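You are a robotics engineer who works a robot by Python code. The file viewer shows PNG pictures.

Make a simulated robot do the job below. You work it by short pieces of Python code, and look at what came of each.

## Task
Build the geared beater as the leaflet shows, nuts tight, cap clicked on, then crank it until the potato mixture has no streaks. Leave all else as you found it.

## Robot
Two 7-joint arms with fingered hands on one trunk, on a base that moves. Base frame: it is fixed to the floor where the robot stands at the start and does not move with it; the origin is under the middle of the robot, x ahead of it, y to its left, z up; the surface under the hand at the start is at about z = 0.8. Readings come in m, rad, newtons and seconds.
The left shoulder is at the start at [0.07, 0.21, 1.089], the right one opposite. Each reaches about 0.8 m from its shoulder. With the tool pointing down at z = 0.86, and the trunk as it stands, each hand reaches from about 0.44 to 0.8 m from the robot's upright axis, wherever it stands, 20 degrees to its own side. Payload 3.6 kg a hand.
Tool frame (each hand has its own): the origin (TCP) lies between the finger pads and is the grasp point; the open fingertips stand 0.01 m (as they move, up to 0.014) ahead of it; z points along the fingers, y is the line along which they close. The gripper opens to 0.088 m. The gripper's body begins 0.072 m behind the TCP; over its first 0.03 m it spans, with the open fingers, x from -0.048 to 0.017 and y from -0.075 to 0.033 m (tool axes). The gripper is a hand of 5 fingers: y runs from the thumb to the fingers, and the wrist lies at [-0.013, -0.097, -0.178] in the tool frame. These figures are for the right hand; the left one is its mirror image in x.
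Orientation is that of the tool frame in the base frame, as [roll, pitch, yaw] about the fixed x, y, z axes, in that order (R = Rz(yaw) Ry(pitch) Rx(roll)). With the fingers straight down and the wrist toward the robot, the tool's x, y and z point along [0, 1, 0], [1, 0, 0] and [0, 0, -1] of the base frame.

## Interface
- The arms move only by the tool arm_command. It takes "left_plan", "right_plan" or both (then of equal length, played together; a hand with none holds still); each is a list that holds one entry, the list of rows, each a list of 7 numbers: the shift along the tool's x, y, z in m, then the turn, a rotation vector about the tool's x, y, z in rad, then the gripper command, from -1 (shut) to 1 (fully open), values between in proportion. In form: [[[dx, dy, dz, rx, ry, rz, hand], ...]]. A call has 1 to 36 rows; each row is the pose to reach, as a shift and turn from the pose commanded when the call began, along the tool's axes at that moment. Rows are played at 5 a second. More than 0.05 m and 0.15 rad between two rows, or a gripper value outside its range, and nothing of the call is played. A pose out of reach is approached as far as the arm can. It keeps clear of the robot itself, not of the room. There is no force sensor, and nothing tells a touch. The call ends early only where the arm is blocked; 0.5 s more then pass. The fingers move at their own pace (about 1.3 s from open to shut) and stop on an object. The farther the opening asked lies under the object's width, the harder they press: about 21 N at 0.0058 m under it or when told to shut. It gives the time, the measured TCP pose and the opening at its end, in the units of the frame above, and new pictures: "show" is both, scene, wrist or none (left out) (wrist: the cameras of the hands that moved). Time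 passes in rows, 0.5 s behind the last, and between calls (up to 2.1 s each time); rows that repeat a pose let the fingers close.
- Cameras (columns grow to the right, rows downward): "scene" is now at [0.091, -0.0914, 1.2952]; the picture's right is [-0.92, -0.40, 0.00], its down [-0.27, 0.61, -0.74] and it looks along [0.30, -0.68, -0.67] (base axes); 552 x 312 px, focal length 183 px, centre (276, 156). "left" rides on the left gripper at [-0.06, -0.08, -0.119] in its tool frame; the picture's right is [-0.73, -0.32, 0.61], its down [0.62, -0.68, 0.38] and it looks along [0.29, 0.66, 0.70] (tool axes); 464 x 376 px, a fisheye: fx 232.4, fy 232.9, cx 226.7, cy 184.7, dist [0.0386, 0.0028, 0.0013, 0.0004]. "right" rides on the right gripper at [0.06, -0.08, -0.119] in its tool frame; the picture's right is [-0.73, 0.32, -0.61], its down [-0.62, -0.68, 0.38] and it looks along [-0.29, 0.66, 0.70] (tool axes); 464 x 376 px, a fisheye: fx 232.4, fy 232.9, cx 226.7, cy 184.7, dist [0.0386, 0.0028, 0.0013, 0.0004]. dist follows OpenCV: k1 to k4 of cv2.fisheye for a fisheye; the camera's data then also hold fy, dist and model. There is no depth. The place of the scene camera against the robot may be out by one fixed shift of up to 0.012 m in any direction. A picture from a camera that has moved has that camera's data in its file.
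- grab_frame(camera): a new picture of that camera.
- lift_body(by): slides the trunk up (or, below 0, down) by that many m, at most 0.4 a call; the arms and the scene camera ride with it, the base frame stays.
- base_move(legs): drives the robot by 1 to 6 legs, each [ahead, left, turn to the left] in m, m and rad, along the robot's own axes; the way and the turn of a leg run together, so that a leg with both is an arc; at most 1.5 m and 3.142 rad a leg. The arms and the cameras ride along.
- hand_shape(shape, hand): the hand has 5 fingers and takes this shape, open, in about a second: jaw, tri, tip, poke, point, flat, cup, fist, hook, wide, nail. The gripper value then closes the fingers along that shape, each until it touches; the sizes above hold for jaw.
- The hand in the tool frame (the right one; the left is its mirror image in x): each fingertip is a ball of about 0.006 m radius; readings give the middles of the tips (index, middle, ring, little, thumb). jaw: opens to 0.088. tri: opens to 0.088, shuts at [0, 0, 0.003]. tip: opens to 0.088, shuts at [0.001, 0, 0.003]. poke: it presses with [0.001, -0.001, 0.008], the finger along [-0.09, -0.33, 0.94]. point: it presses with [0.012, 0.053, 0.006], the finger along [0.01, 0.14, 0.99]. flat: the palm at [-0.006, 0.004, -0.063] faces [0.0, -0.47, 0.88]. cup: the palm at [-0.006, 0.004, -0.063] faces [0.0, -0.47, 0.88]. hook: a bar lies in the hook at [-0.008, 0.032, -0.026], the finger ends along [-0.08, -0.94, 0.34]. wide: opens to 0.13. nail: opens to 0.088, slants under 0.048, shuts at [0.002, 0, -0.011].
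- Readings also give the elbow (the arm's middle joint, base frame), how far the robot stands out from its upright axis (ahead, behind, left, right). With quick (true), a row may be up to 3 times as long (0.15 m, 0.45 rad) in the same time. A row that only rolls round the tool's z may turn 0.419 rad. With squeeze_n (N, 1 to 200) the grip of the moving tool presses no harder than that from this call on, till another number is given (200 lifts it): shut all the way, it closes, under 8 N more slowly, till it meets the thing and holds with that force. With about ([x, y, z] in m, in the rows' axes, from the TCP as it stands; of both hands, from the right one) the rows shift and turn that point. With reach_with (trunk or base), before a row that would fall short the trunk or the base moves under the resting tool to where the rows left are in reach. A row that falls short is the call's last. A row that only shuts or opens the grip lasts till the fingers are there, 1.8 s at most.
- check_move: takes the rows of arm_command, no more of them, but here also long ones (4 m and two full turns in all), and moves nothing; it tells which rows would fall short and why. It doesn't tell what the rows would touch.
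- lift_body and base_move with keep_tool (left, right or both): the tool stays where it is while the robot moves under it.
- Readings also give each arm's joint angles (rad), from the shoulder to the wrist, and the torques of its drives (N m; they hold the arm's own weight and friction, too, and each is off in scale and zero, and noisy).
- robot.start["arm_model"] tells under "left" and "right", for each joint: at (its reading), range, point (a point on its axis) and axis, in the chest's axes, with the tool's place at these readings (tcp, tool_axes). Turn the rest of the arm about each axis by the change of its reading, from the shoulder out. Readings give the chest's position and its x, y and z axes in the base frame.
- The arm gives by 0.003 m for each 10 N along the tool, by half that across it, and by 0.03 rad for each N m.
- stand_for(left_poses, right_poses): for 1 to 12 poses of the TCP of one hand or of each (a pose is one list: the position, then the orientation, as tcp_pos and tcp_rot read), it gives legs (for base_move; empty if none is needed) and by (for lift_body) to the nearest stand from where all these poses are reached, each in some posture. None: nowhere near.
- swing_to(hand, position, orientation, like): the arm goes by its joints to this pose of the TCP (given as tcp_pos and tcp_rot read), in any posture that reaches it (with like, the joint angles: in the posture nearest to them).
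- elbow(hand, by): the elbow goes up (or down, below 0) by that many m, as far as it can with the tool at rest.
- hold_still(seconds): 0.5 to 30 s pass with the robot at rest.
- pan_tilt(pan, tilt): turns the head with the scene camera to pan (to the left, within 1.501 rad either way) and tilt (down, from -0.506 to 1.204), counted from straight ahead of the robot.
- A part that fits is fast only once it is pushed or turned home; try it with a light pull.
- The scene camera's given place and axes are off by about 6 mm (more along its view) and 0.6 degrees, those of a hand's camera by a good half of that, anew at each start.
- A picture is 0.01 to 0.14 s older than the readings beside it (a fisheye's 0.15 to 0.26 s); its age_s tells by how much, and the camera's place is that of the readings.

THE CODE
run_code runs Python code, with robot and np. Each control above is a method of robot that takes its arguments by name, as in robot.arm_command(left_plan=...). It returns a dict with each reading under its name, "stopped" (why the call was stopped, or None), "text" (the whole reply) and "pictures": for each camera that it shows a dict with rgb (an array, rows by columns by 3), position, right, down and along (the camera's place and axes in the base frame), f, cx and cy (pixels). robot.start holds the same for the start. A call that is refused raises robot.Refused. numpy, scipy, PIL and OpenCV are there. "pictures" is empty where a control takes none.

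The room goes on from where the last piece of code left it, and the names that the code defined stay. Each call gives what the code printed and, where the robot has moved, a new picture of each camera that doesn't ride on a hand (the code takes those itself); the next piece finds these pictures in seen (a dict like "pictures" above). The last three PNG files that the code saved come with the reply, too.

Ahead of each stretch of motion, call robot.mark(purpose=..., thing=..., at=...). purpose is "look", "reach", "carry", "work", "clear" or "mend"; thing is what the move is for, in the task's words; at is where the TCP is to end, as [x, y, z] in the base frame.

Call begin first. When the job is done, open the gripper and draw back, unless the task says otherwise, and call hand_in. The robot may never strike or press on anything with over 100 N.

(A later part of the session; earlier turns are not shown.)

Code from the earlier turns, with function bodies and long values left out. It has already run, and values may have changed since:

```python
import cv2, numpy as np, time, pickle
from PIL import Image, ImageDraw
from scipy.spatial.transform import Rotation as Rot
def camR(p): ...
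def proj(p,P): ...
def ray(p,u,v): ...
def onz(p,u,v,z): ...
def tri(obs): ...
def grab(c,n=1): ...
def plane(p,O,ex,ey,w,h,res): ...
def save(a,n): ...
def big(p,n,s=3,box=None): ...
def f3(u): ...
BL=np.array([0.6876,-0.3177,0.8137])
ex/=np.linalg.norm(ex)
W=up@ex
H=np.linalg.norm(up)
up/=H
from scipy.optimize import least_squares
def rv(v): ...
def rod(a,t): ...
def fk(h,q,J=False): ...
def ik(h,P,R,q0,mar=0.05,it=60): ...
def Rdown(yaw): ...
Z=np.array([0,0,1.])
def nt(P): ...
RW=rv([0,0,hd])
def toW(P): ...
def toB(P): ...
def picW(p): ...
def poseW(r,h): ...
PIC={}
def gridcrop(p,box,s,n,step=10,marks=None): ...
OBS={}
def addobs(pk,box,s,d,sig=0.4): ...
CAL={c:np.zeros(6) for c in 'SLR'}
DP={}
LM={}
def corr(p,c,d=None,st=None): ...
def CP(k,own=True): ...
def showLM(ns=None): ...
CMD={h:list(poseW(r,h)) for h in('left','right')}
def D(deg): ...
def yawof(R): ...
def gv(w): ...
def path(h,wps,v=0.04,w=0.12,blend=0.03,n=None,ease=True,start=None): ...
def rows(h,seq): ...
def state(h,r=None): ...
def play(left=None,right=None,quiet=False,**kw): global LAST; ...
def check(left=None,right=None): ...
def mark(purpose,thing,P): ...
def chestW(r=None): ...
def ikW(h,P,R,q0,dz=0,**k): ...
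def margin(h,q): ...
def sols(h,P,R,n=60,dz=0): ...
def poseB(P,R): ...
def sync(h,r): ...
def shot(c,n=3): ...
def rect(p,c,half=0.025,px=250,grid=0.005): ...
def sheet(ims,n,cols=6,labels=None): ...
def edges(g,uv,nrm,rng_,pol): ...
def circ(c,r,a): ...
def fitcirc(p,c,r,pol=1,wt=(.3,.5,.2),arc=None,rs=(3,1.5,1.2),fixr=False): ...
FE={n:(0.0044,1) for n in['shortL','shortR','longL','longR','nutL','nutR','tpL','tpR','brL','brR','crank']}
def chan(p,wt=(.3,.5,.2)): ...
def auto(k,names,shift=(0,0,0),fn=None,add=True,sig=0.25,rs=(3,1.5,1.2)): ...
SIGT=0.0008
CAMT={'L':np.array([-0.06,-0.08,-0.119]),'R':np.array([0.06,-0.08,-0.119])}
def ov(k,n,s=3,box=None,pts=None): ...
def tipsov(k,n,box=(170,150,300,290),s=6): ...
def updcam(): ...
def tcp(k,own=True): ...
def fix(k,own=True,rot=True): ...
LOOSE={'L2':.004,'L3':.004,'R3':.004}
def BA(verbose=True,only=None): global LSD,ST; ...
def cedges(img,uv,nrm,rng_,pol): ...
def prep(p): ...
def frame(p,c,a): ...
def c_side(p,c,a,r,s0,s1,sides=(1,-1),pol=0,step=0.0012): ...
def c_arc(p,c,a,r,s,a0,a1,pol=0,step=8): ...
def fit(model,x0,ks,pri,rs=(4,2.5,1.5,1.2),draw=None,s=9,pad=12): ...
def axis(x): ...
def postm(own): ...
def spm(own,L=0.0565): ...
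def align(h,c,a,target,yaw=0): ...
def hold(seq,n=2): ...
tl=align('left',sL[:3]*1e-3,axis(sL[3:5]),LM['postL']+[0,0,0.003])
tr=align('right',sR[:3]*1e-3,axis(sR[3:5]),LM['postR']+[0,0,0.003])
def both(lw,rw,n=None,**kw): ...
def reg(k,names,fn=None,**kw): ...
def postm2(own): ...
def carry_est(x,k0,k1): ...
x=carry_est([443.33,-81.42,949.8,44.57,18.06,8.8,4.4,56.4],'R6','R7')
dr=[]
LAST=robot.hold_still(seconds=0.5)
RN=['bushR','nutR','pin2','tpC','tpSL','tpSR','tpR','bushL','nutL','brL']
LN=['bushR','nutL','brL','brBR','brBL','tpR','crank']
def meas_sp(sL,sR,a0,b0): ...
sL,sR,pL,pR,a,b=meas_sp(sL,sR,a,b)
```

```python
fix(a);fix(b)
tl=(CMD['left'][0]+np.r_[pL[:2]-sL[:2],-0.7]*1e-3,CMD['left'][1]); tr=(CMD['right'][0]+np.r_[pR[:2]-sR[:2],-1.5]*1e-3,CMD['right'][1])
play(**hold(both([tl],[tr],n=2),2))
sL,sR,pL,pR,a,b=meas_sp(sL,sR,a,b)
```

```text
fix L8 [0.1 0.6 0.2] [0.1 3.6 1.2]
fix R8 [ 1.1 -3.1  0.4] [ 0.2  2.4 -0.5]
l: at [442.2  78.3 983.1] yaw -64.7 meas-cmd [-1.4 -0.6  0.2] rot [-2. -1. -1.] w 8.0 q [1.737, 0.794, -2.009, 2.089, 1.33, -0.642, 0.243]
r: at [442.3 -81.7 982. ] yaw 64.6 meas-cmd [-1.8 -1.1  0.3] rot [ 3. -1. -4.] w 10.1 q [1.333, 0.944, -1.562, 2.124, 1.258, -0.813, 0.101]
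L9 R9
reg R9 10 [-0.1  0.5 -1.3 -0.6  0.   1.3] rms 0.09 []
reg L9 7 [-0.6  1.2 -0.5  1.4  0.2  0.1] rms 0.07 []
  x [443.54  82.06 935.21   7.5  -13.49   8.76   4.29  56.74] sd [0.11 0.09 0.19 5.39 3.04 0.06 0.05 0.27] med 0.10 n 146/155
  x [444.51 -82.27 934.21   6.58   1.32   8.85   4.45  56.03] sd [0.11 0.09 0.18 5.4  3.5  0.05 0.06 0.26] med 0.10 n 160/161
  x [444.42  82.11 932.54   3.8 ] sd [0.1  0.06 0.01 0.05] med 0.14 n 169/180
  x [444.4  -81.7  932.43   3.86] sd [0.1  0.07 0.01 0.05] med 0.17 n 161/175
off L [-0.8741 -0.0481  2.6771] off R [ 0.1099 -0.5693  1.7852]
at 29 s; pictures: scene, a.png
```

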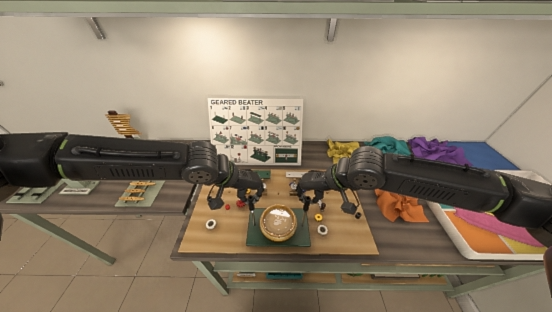

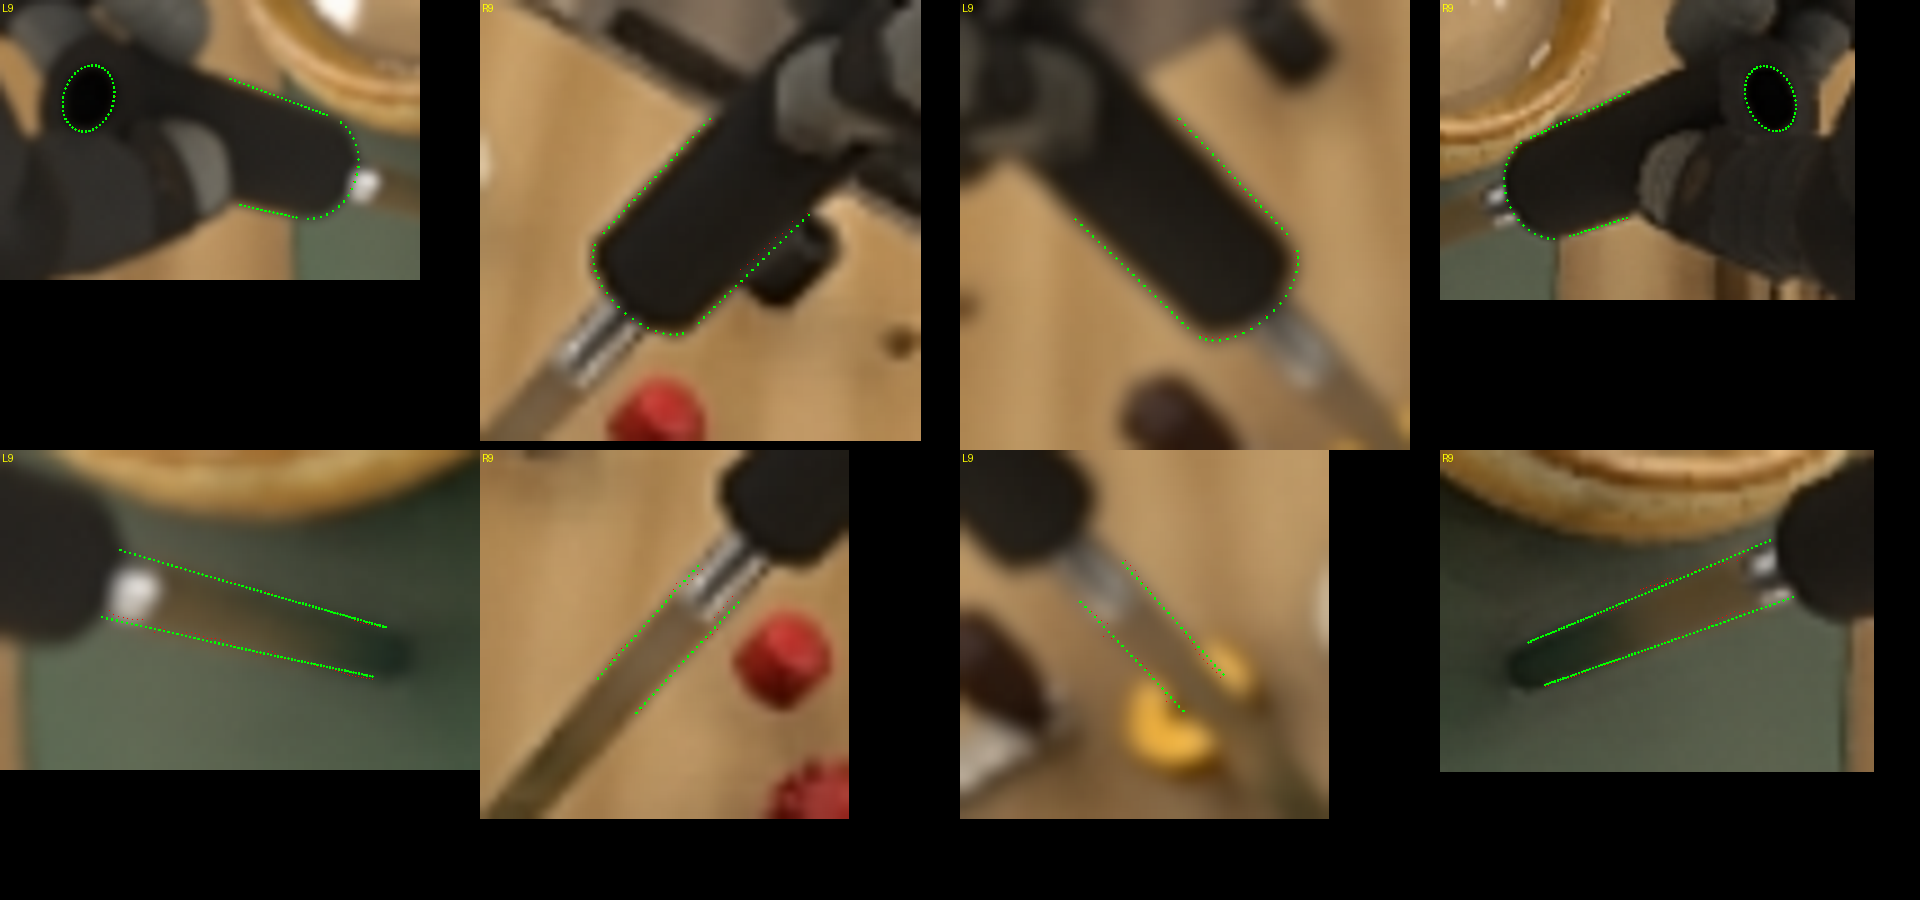

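```python
fix(a);fix(b)
dl=np.r_[pL[:2]-sL[:2],0]*1e-3*0.8; drr=np.r_[pR[:2]-sR[:2],0]*1e-3*0.8
L_=[(CMD['left'][0]+dl+[0,0,-z*1e-3],CMD['left'][1],0) for z in(1,3,5.5,8,8,8)]
R_=[(CMD['right'][0]+drr+[0,0,-z*1e-3],CMD['right'][1],0) for z in(0.3,2,4.5,7,7,7)]
mark('work','long spacers',R_[-1][0])
play(L_,R_)
sL,sR,pL,pR,a,b=meas_sp(sL,sR,a,b)
```

```text
fix L9 [-0.3 -0.6  0.4] [ 1.5  0.9 -0.9]
fix R9 [ 0.1 -0.5 -0.3] [-0.4 -0.6 -0.7]
l: at [441.9  78.6 975.9] yaw -64.7 meas-cmd [-2.2  0.3  0.6] rot [-4. -1. -0.] w 8.0 q [1.719, 0.791, -2.012, 2.084, 1.307, -0.634, 0.251]
r: at [443.1 -80.3 975.6] yaw 64.6 meas-cmd [-1.1  0.4  1.2] rot [ 3. -0. -3.] w 10.1 q [1.319, 0.935, -1.567, 2.114, 1.241, -0.805, 0.103]
L10 R10
reg R10 10 [-0.  -0.8  0.2 -0.8 -1.2  0.2] rms 0.16 [('nutL', [0.2, 0.5])]
reg L10 7 [ 0.2 -0.4 -1.  -0.2  0.7  0.2] rms 0.06 []
  x [443.9   82.49 927.67  -4.94 -24.25   8.8    4.33  56.8 ] sd [0.11 0.09 0.2  5.31 3.1  0.06 0.05 0.28] med 0.10 n 146/153
  x [445.01 -81.69 927.81  -9.18  12.05   8.85   4.46  56.08] sd [0.1  0.09 0.17 5.19 3.5  0.05 0.06 0.26] med 0.09 n 162/165
  x [444.62  82.16 932.54   3.86] sd [0.09 0.06 0.01 0.05] med 0.17 n 174/182
  x [444.43 -81.93 932.43   3.83] sd [0.1  0.07 0.01 0.05] med 0.14 n 156/170
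off L [-0.7254  0.324  -4.8644] off R [ 0.5753  0.2349 -4.6227]
at 30 s; pictures: scene, a.png
```

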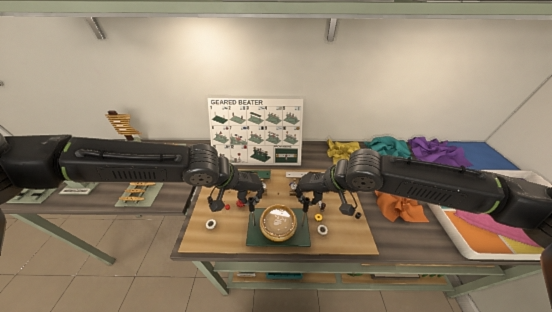

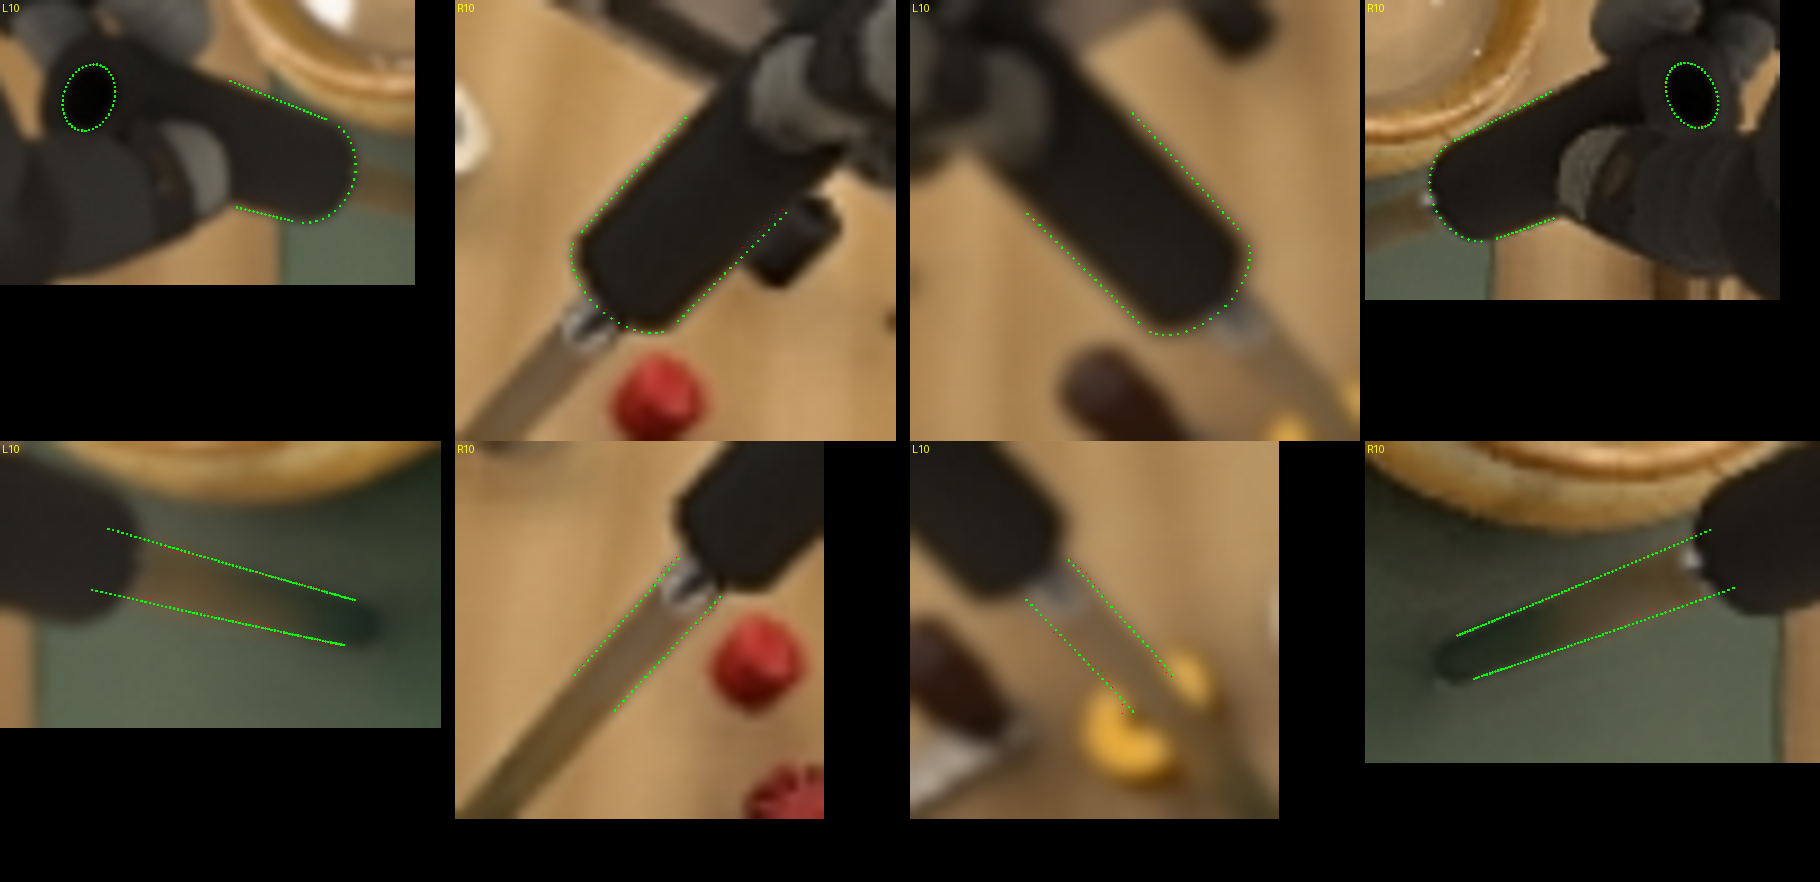

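```python
fix(a);fix(b)
pl=CMD['left'][0]+[0.0008,0.0008,0]; pr=CMD['right'][0]+[0,-0.0007,0]
zs=[5,14,28,44,60,74,84,88]
L_=[(pl-[0,0,z*1e-3],CMD['left'][1],0) for z in zs]; R_=[(pr-[0,0,z*1e-3],CMD['right'][1],0) for z in zs]
mark('work','long spacers',R_[-1][0])
play(L_,R_)
a=shot('L',1);b=shot('R',1); sheet([ov(a,None,3,(150,80,400,330),{}),ov(b,None,3,(80,80,330,330),{})],'a.png')
```

```text
fix L10 [-1.3 -0.   0.8] [-1.  -1.   0.4]
fix R10 [0.6 0.6 0.3] [1.  0.6 0.2]
l: at [442.4  76.7 888.3] yaw -64.6 meas-cmd [-1.1 -2.3  0.2] rot [-1.  0.  1.] w 9.8 q [1.517, 0.726, -2.061, 1.953, 1.072, -0.515, 0.326]
r: at [441.9 -80.2 887.2] yaw 64.6 meas-cmd [-2.9  0.6  0.6] rot [ 2. -1. -3.] w 10.1 q [1.138, 0.883, -1.627, 1.986, 1.065, -0.658, 0.084]
at 32 s; pictures: scene, a.png
```

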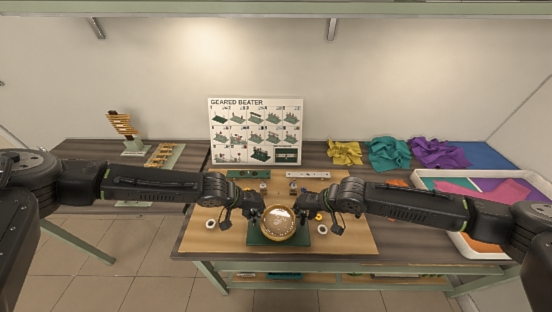

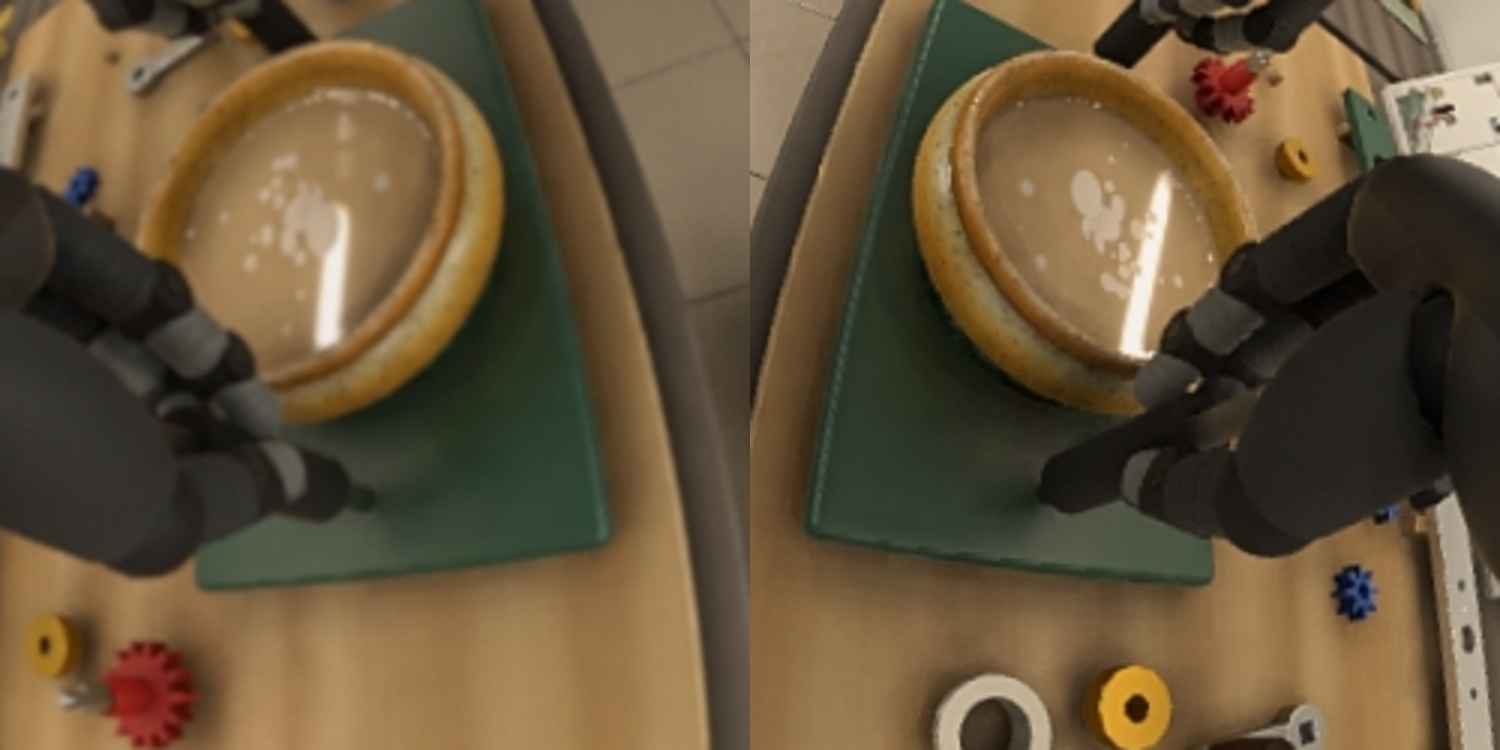

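```python
BA(only=[]); showLM(['brL','brR','brBL','brBR','tpL','tpR','postL','postR','bushL','bushR'])
bc=(LM['brL']+LM['brR']+LM['brBL']+LM['brBR'])/4; print(bc)
Pl=CMD['left'][0]
seq=[(Pl+[0,0,0.07],CMD['left'][1],.036),(np.array([*bc[:2],0.87]),D(0),.06),(np.array([*bc[:2],0.829]),D(0),.06),(np.array([*bc[:2],0.9]),D(0),.06),(np.array([0.5,0.03,0.96]),D(0),.06),(np.array([0.4445,0,0.96]),D(0),.06),(np.array([0.4445,0,0.885]),D(0),.06)]
c=check(left=seq)
for P,R,g in seq:
    ss=sols('left',P,R,25); print(P,[ (round(m,2),np.round(q,2).tolist()) for m,q,e in ss[:1]])
```

```text
L [ 0.6  0.2  0.9 -4.7  7.  -1. ] +- [1.4 1.2 1.5 1.8 2.1 1.6]
R [ 1.2  2.3 -4.3 -2.4  5.6 -1.2] +- [1.4 1.1 1.5 1.7 1.6 1.8]
brL      [674.6 212.5 830.6] [1.1 1.  2.2]
brR      [674.8  48.1 830.6] [0.9 0.9 2.1]
brBL     [675.  157.7 830.2] [1.  0.9 2.1]
brBR     [674.8 102.8 830.4] [0.9 0.9 2.1]
tpL      [674.6 -47.9 829.4] [0.9 1.  2.1]
tpR      [ 675.  -212.2  828.9] [1.  1.  2.1]
postL    [444.6  82.3 932.8] [0.8 0.8 2.1]
postR    [444.5 -81.9 932.5] [0.8 0.8 2. ]
bushL    [448.2 236.1 824.2] [0.8 0.8 2.1]
bushR    [ 432.1 -151.3  823.9] [0.7 0.7 2. ]
[0.6748 0.1302 0.8304]
every row is in reach
left fingertips at the last pose, as now bent (base frame): [[0.294, -0.516, 0.883], [0.303, -0.503, 0.883], [0.296, -0.486, 0.94], [0.298, -0.477, 0.944], [0.28, -0.509, 0.884]]
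[0.4435 0.0791 0.9581] [(np.float64(0.33), [0.99, 0.79, -1.2, 2.05, 1.15, -1.09, 0.01])]
[0.6748 0.1302 0.87  ] [(np.float64(0.67), [1.36, 0.34, -1.86, 1.03, 0.96, -0.74, 1.08])]
[0.6748 0.1302 0.829 ] [(np.float64(0.59), [1.05, 0.29, -1.34, 0.89, 0.66, -0.82, 0.83])]
[0.6748 0.1302 0.9   ] [(np.float64(0.49), [1.24, 0.39, -1.51, 1.1, -2.33, 0.93, -2.2])]
[0.5  0.03 0.96] [(np.float64(0.18), [1.66, 0.39, -1.99, 1.92, -2.31, 1.23, -1.37])]
[0.4445 0.     0.96  ] [(np.float64(0.21), [1.85, 0.19, -2.17, 2.05, 0.9, -1.2, 2.09])]
[0.4445 0.     0.885 ] [(np.float64(0.2), [1.76, 0.06, -2.36, 1.94, -2.38, 1.09, -0.87])]
at 32 s; pictures: scene
```

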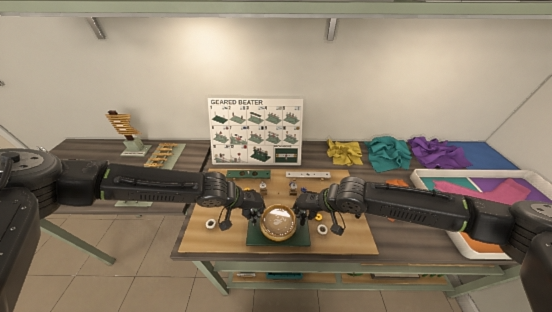

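```python
Pl,Rl=CMD['left'];Pr,Rr=CMD['right']
mark('clear','long spacers',Pr+[0,0,0.07])
play([(Pl,Rl,.032)],[(Pr,Rr,.032)],quiet=True)
mark('reach','green bridge',[*bc[:2],0.865])
b_=both([(Pl+[0,0,0.08],D(-65),.034),([0.62,0.125,0.955],D(-15),0.06),([*bc[:2],0.91],D(0),.064),([*bc[:2],0.865],)],[(Pr+[0,0,0.08],D(65),.034),([0.44,-0.15,0.97],D(65),0.054)],blend=0.02,v=0.035)
b_['right']=path('right',[(Pr+[0,0,0.08],D(65),.034),([0.44,-0.155,0.97],D(65),0.054)],blend=0.015,v=0.025)
play(**hold(b_,2))
a=shot('L');b=shot('R');print(a,b);ov(a,'a.png');ov(b,'b.png')
```

```text
l: at [675.6 127.6 863.4] yaw -0.2 meas-cmd [ 0.7 -2.7 -1.6] rot [-5.  2. -4.] w 66.7 q [1.361, 0.335, -1.904, 1.023, 0.97, -0.705, 1.108]
r: at [ 439.  -155.9  972.7] yaw 65.1 meas-cmd [-1.  -0.9  2.7] rot [ 0. -3.  2.] w 54.2 q [1.297, 1.141, -1.548, 2.105, 1.477, -0.794, -0.206]
L12 R12
at 38 s; pictures: scene, a.png, b.png
```

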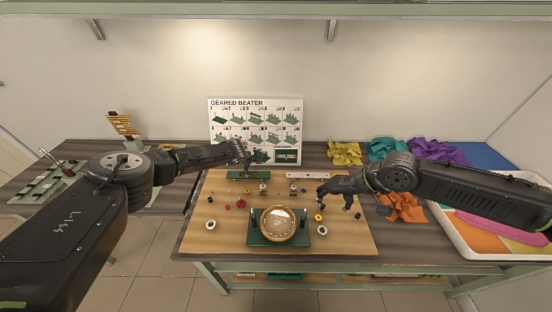

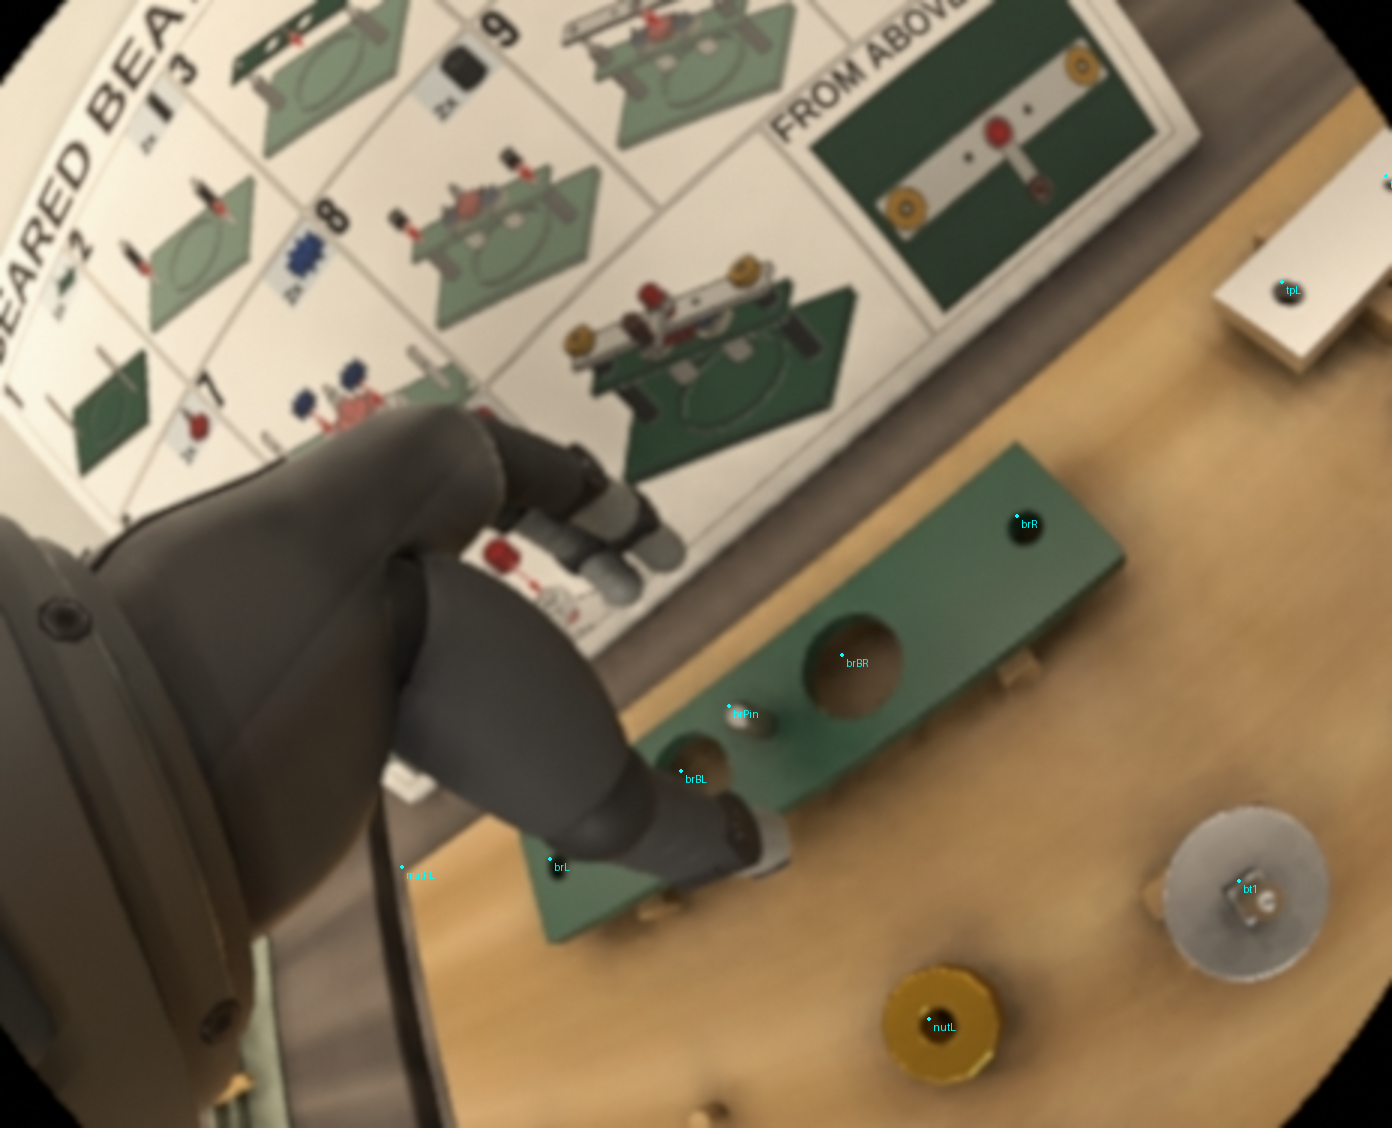

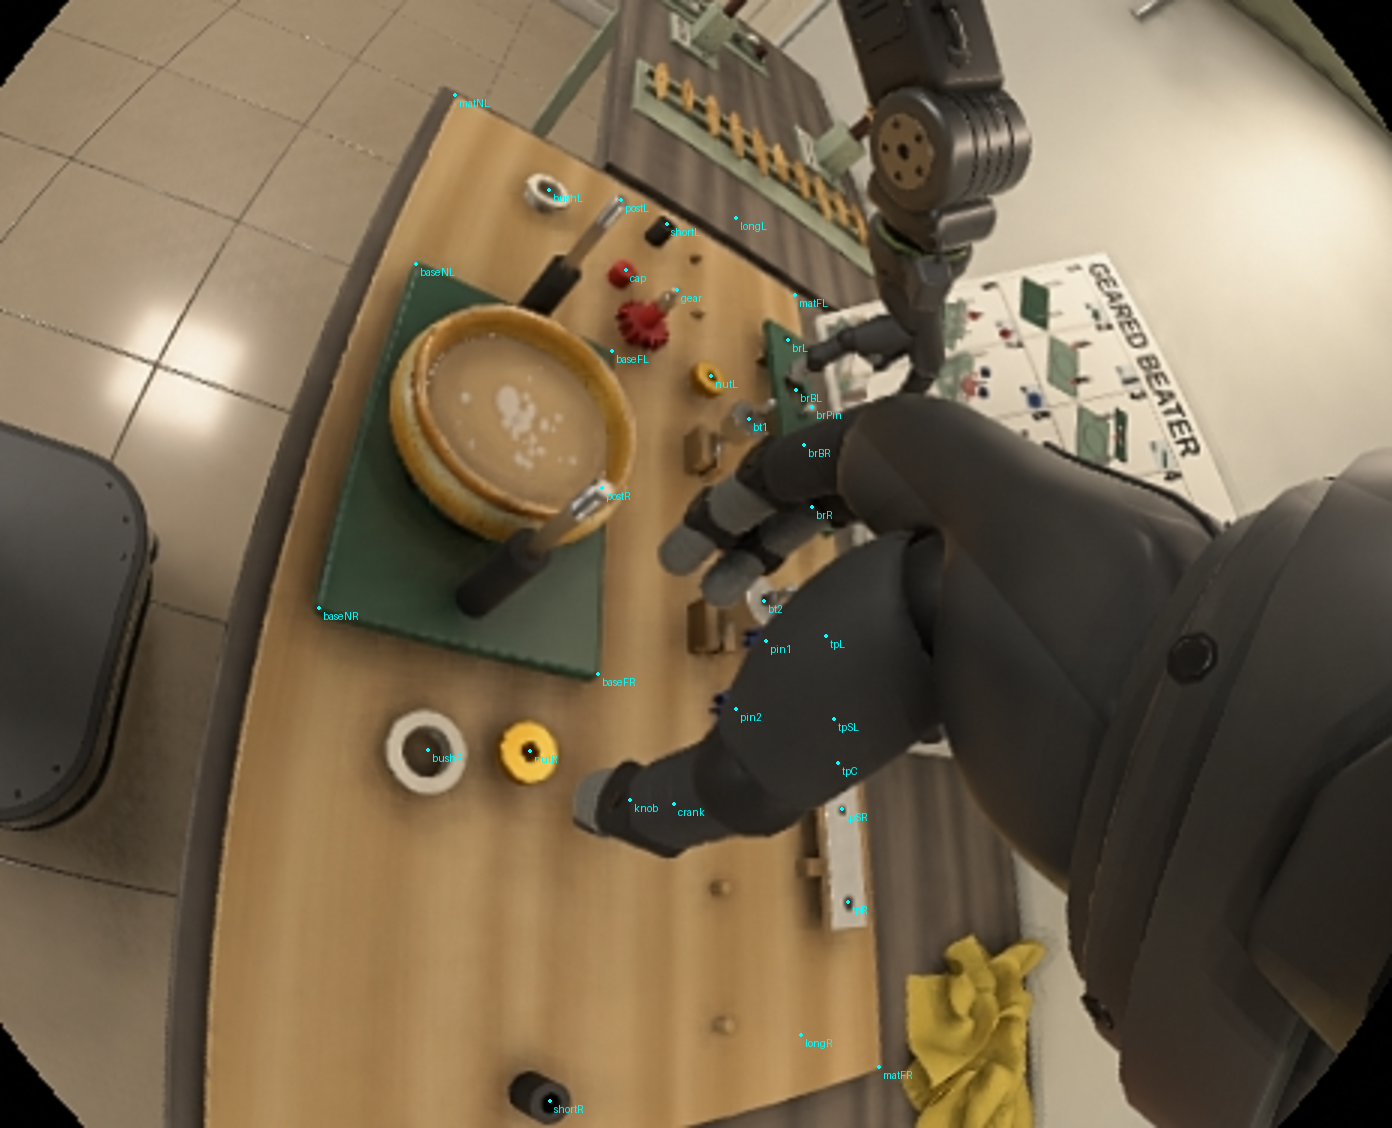

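```python
sh=onz(CP(a),f3(1025),f3(528),LM['brR'][2])-LM['brR']; print(sh)
FE['bt1']=FE['bt2']=(.0128,-1)
i1,l1=auto(a,['brR','brBR','tpL','nutL'],sh)
c,r_,e,m=fitcirc(CP(a),LM['bt1']+sh,0.0128,-1,(0,0,1)); print(c,r_,e,m); OBS[(a,'bt1')]=(*proj(CP(a),c),0.25)
RN2=['bushR','nutR','tpSR','tpR','bushL','nutL','shortR','brL']
i2,l2=auto(b,RN2)
sheet(i1+i2,'a.png',8,l1+l2)
for k in('L7','R7'): LOOSE[k]=0.003
BA(); showLM(['brL','brR','brBL','brBR','postL','postR','bt1']); updcam(); print(CAMT)
```

```text
[-0.0039  0.0005  0.    ]
[0.5821 0.0603 0.8647] 0.012830640215721695 0.18210453617494532 48
L [ 0.3 -1.1  1.3 -6.3  9.2 -0.2] +- [1.3 1.1 1.5 1.7 1.6 1.5]
R [ 0.8  2.8 -4.3 -2.6  5.2 -0.6] +- [1.4 1.1 1.5 1.6 1.6 1.6]
L0 4 rms 0.18 [-0.2  0.1 -0.   0.1  0.3 -0. ] []
L1 26 rms 0.37 [-0.2  0.5  0.1  1.2  0.4 -0.1] [('gear', [-2.3, 0.3])]
L2 18 rms 0.21 [ 2.2 -0.8 -0.6  1.8 -0.3 -1.9] []
L3 9 rms 0.06 [ 1.1  0.2  0.5 -0.8 -0.5 -0.9] []
L4 5 rms 0.06 [ 0.2 -0.8 -0.2 -0.   0.2 -0.6] []
L6 9 rms 0.05 [-0.4  0.5 -0.1 -0.2  0.6  0.7] []
L7 7 rms 0.07 [-0.   0.8  0.7 -9.6  3.5  1.9] []
L8 7 rms 0.05 [-0.2  0.2 -0.5 -0.   0.4  0.3] []
L9 7 rms 0.06 [-0.4  1.  -0.2  1.1  0.2  0.3] []
L10 7 rms 0.05 [ 0.3 -0.5 -0.7 -0.4  0.6  0.2] []
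L12 5 rms 0.07 [ 1.1 -0.2  1.5  0.2 -0.9 -0.7] []
R0 23 rms 0.23 [ 0.1 -0.   0.6 -0.2 -0.3 -0. ] [('pin2', [1.2, -0.2])]
R1 22 rms 0.24 [ 0.1 -0.6  0.3 -0.6 -0.2  0.5] []
R2 20 rms 0.37 [ 0.1  0.2 -0.3 -0.2  0.1  0. ] [('matNL', [1.6, 1.2])]
R3 12 rms 0.07 [ 1.8 -0.8  0.2  0.2  2.4  0.1] []
R4 9 rms 0.09 [-0.2  0.7  0.2  0.9  0.4 -0.6] []
R6 12 rms 0.05 [-0.1 -1.   0.9  0.1 -0.7 -0.7] []
R7 10 rms 0.07 [ 0.9 -0.4 -0.1 -2.2  3.2 -0.4] []
R8 10 rms 0.10 [-0.2 -0.2 -1.  -0.6  0.7 -0.7] []
R9 10 rms 0.06 [-0.2  0.5 -0.6  0.1  0.4  0.9] []
R10 10 rms 0.15 [-0.1 -0.8  0.8 -0.2 -0.9 -0.1] []
R12 8 rms 0.10 [ 0.1  0.5 -0.6  0.1  0.2  0.5] []
S0 21 rms 0.57 [ 0.2 -0.2 -0.1 -1.3  0.1  0.1] [('matFR', [-3.2, -1.0]), ('baseFL', [0.0, -0.9])]
S1 27 rms 0.19 [-0.2  0.1 -0.1  0.6  1.6 -0.1] []
brL      [674.1 211.6 830.1] [0.9 0.8 2.1]
brR      [674.1  47.4 830.1] [0.7 0.7 2. ]
brBL     [674.4 156.8 829.8] [0.8 0.7 2.1]
brBR     [674.1 101.9 830. ] [0.7 0.7 2.1]
postL    [444.2  81.2 932.8] [0.6 0.7 2. ]
postR    [443.9 -82.7 932.6] [0.7 0.7 2. ]
bt1      [584.   59.4 864.4] [0.6 0.6 2. ]
{'L': array([-0.0599, -0.0804, -0.1198]), 'R': array([ 0.0603, -0.0797, -0.1198])}
at 38 s; pictures: a.png
```

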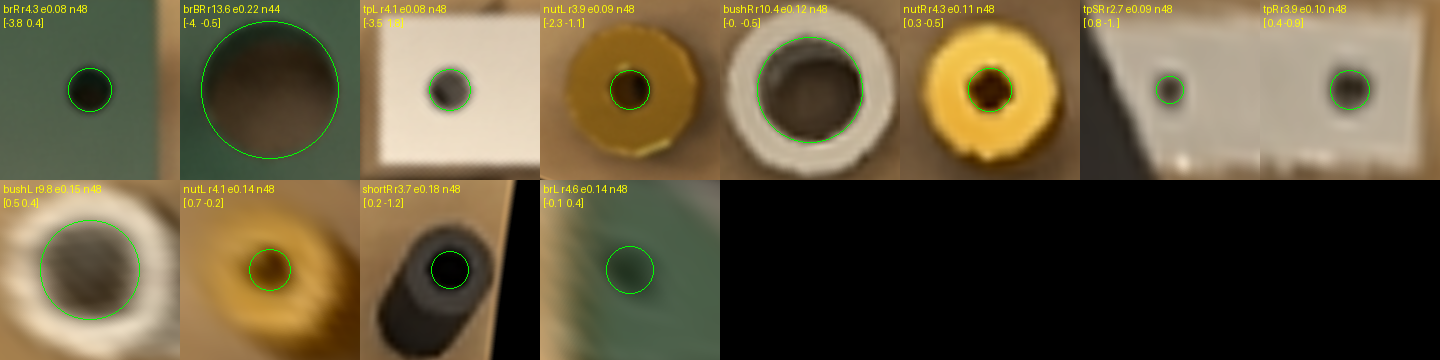

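```python
def side(p,c,hw=0.03,z0=-0.03,z1=0.03,res=0.00015,e=None,grid=0.005):
    c=np.array(c,float)
    if e is None:
        v=c-p['position']; v[2]=0; v/=np.linalg.norm(v); e=np.array([v[1],-v[0],0])
    e=np.array(e,float); A=plane(p,c-e*hw+Z*z1,e,-Z,2*hw,z1-z0,res); im=Image.fromarray(A); d=ImageDraw.Draw(im)
    for j in range(int(np.ceil((c[2]+z0)/grid)),int((c[2]+z1)/grid)+1):
        y=(c[2]+z1-j*grid)/res; d.text((0,y-5),'%d'%round(j*grid*1e3),fill=(0,255,255))
        for i in range(-int(hw/grid),int(hw/grid)+1): d.point([(hw+i*grid)/res,y],fill=(255,0,255) if i==0 else (0,255,255))
    return im
bc=(LM['brL']+LM['brR']+LM['brBL']+LM['brBR'])/4
sheet([rect(CP(a),LM['brR'],0.03,480),rect(CP(a),LM['bt1'],0.02,480),rect(CP(a),LM['bt1']+[0,0,.01],0.02,480),side(CP('R4'),LM['bt2'],0.03,-0.055,0.035,0.00018),side(CP('R3'),LM['bt2'],0.03,-0.055,0.035,0.00018),side(CP('L4'),LM['brR']-[0.021,0,0],0.04,-0.03,0.02,0.00018,e=[0,-1,0])],'a.png',3)
save(plane(CP(a),toW(BL)+(up@RW)*(H+0.02)-(ex@RW)*0.02,ex@RW,-up@RW,W+0.04,H+0.04,0.0003),'c.png')
```

```text
at 38 s; pictures: a.png, c.png
```

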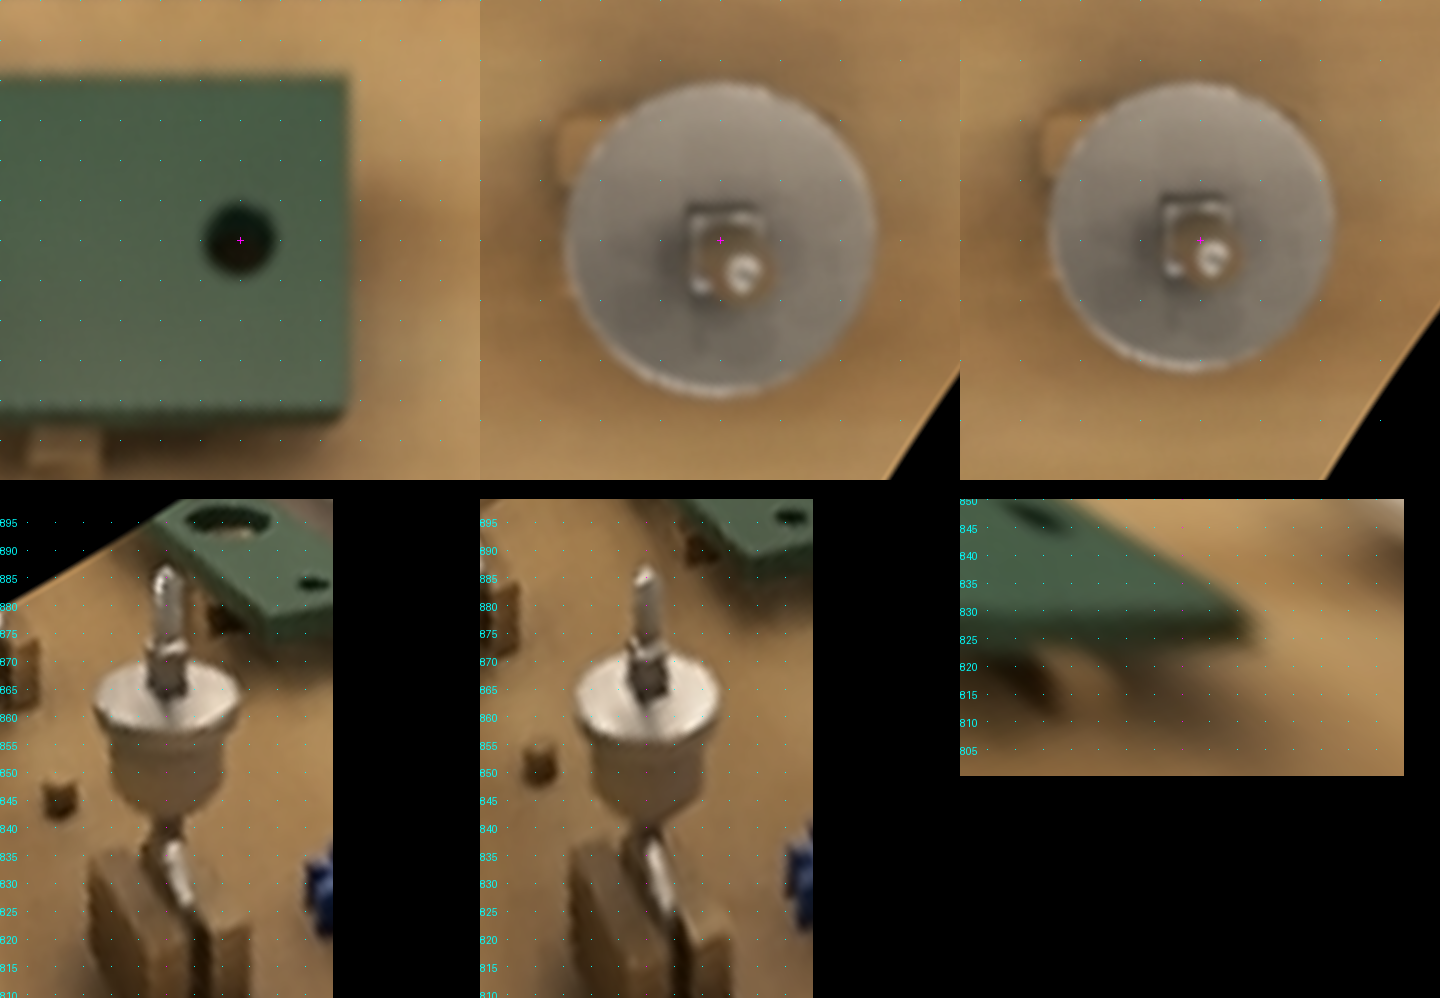

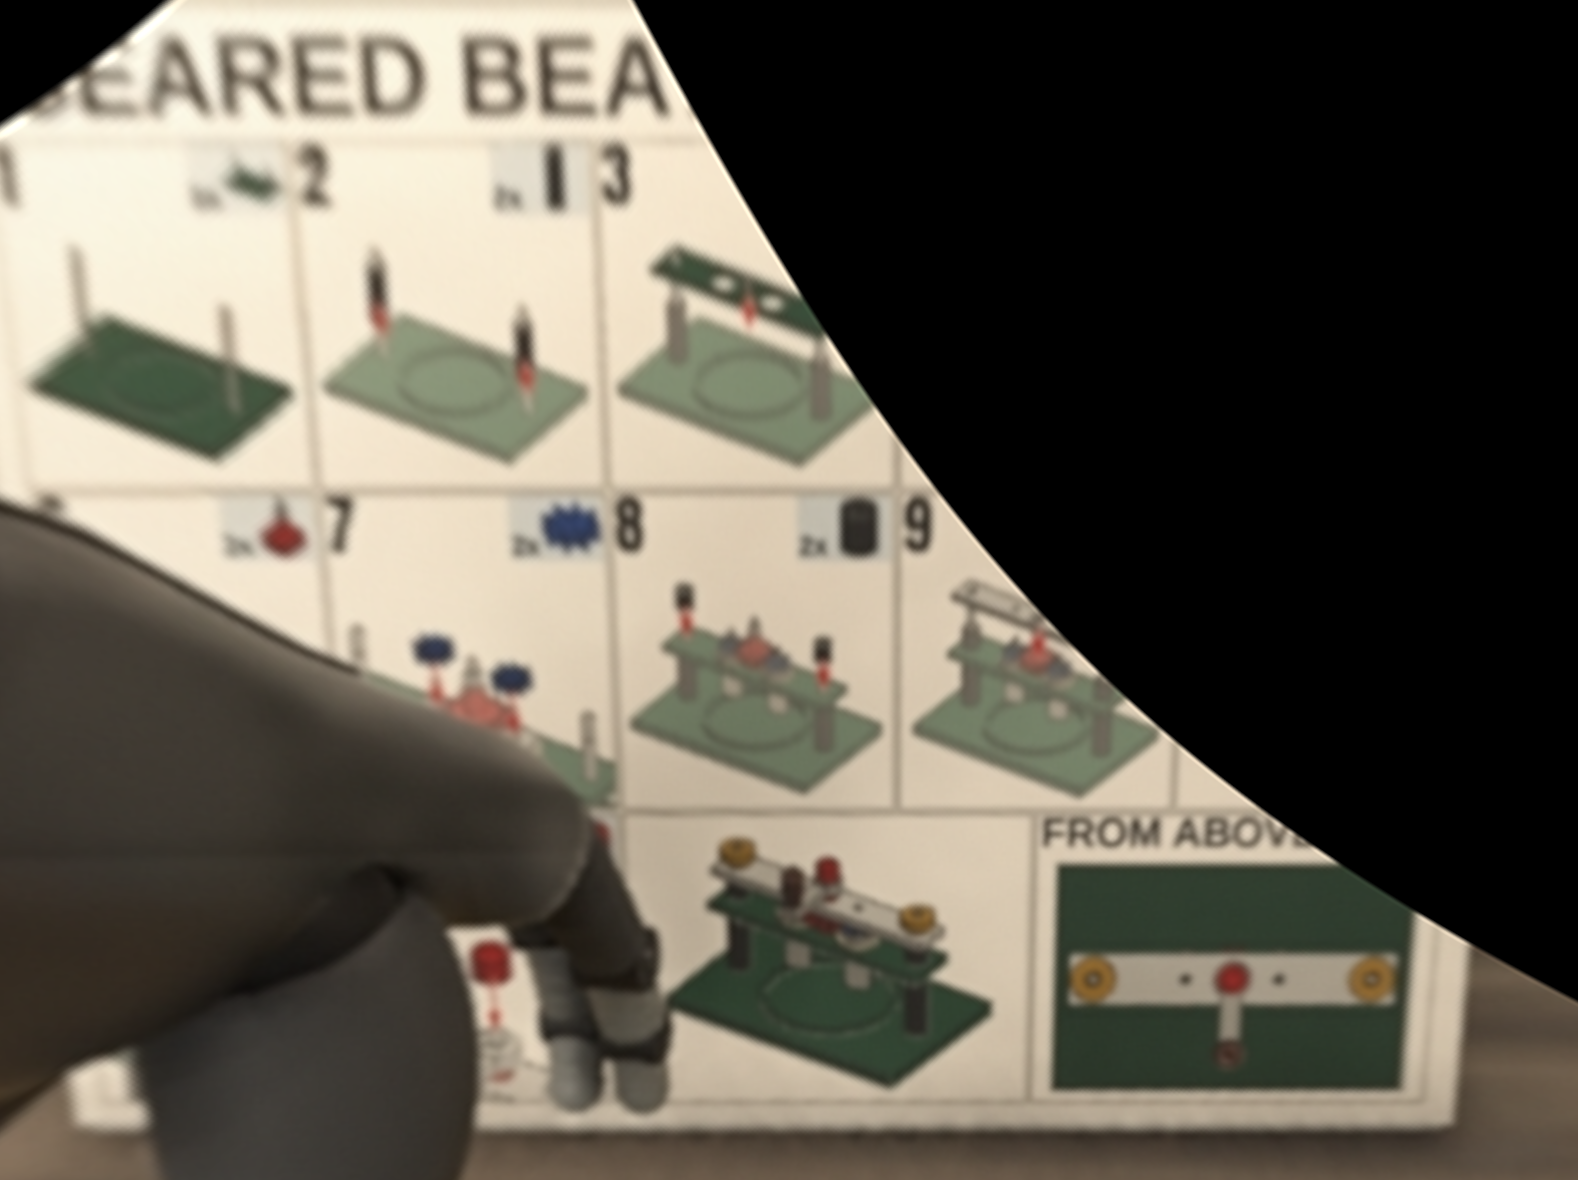

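```python
fix(a)
gp=np.array([bc[0]+0.0005,bc[1],0.8288]); mark('reach','green bridge',gp)
s_=path('left',[(gp,D(0),0.056)],v=0.015)
play(left=s_+[(gp,D(0),0.056),(gp,D(0),0.0)],squeeze_n=20)
a=shot('L');b=shot('R');print(a,b,LAST['left_fingertips'])
sheet([ov(a,None,4,(150,120,420,330),{k:LM[k] for k in('brR','brBR','brPin')}),ov(b,None,8,(230,90,310,180),{})],'a.png')
```

```text
fix L12 [ 0.9 -2.6  0.5] [-5.3  1.8 -4.3]
l: at [673.4 128.1 825.9] yaw 0.0 meas-cmd [-1.3 -1.3 -2.9] rot [ 1. -1.  0.] w 31.2 q [1.278, 0.281, -1.899, 0.908, 0.927, -0.648, 1.112]
L13 R13 [[-0.0086, 0.022, 0.0031], [0.0069, 0.022, 0.003], [0.0208, -0.0049, -0.0542], [0.0316, -0.0058, -0.0594], [-0.0007, -0.0268, 0.0028]]
at 42 s; pictures: scene
```

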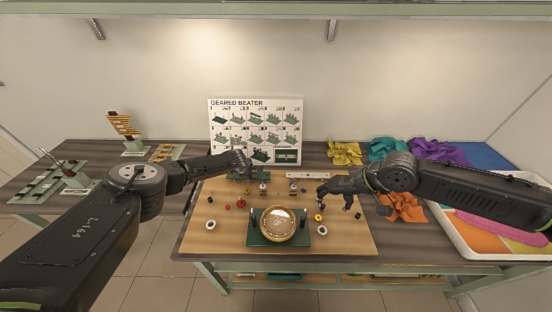

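```python
ov(a,'g1.png',5,(150,120,420,330),{k:LM[k] for k in('brR','brBR','brPin')}); ov(b,'g2.png',9,(230,90,320,180),{})
```

```text
at 42 s; pictures: g1.png, g2.png
```

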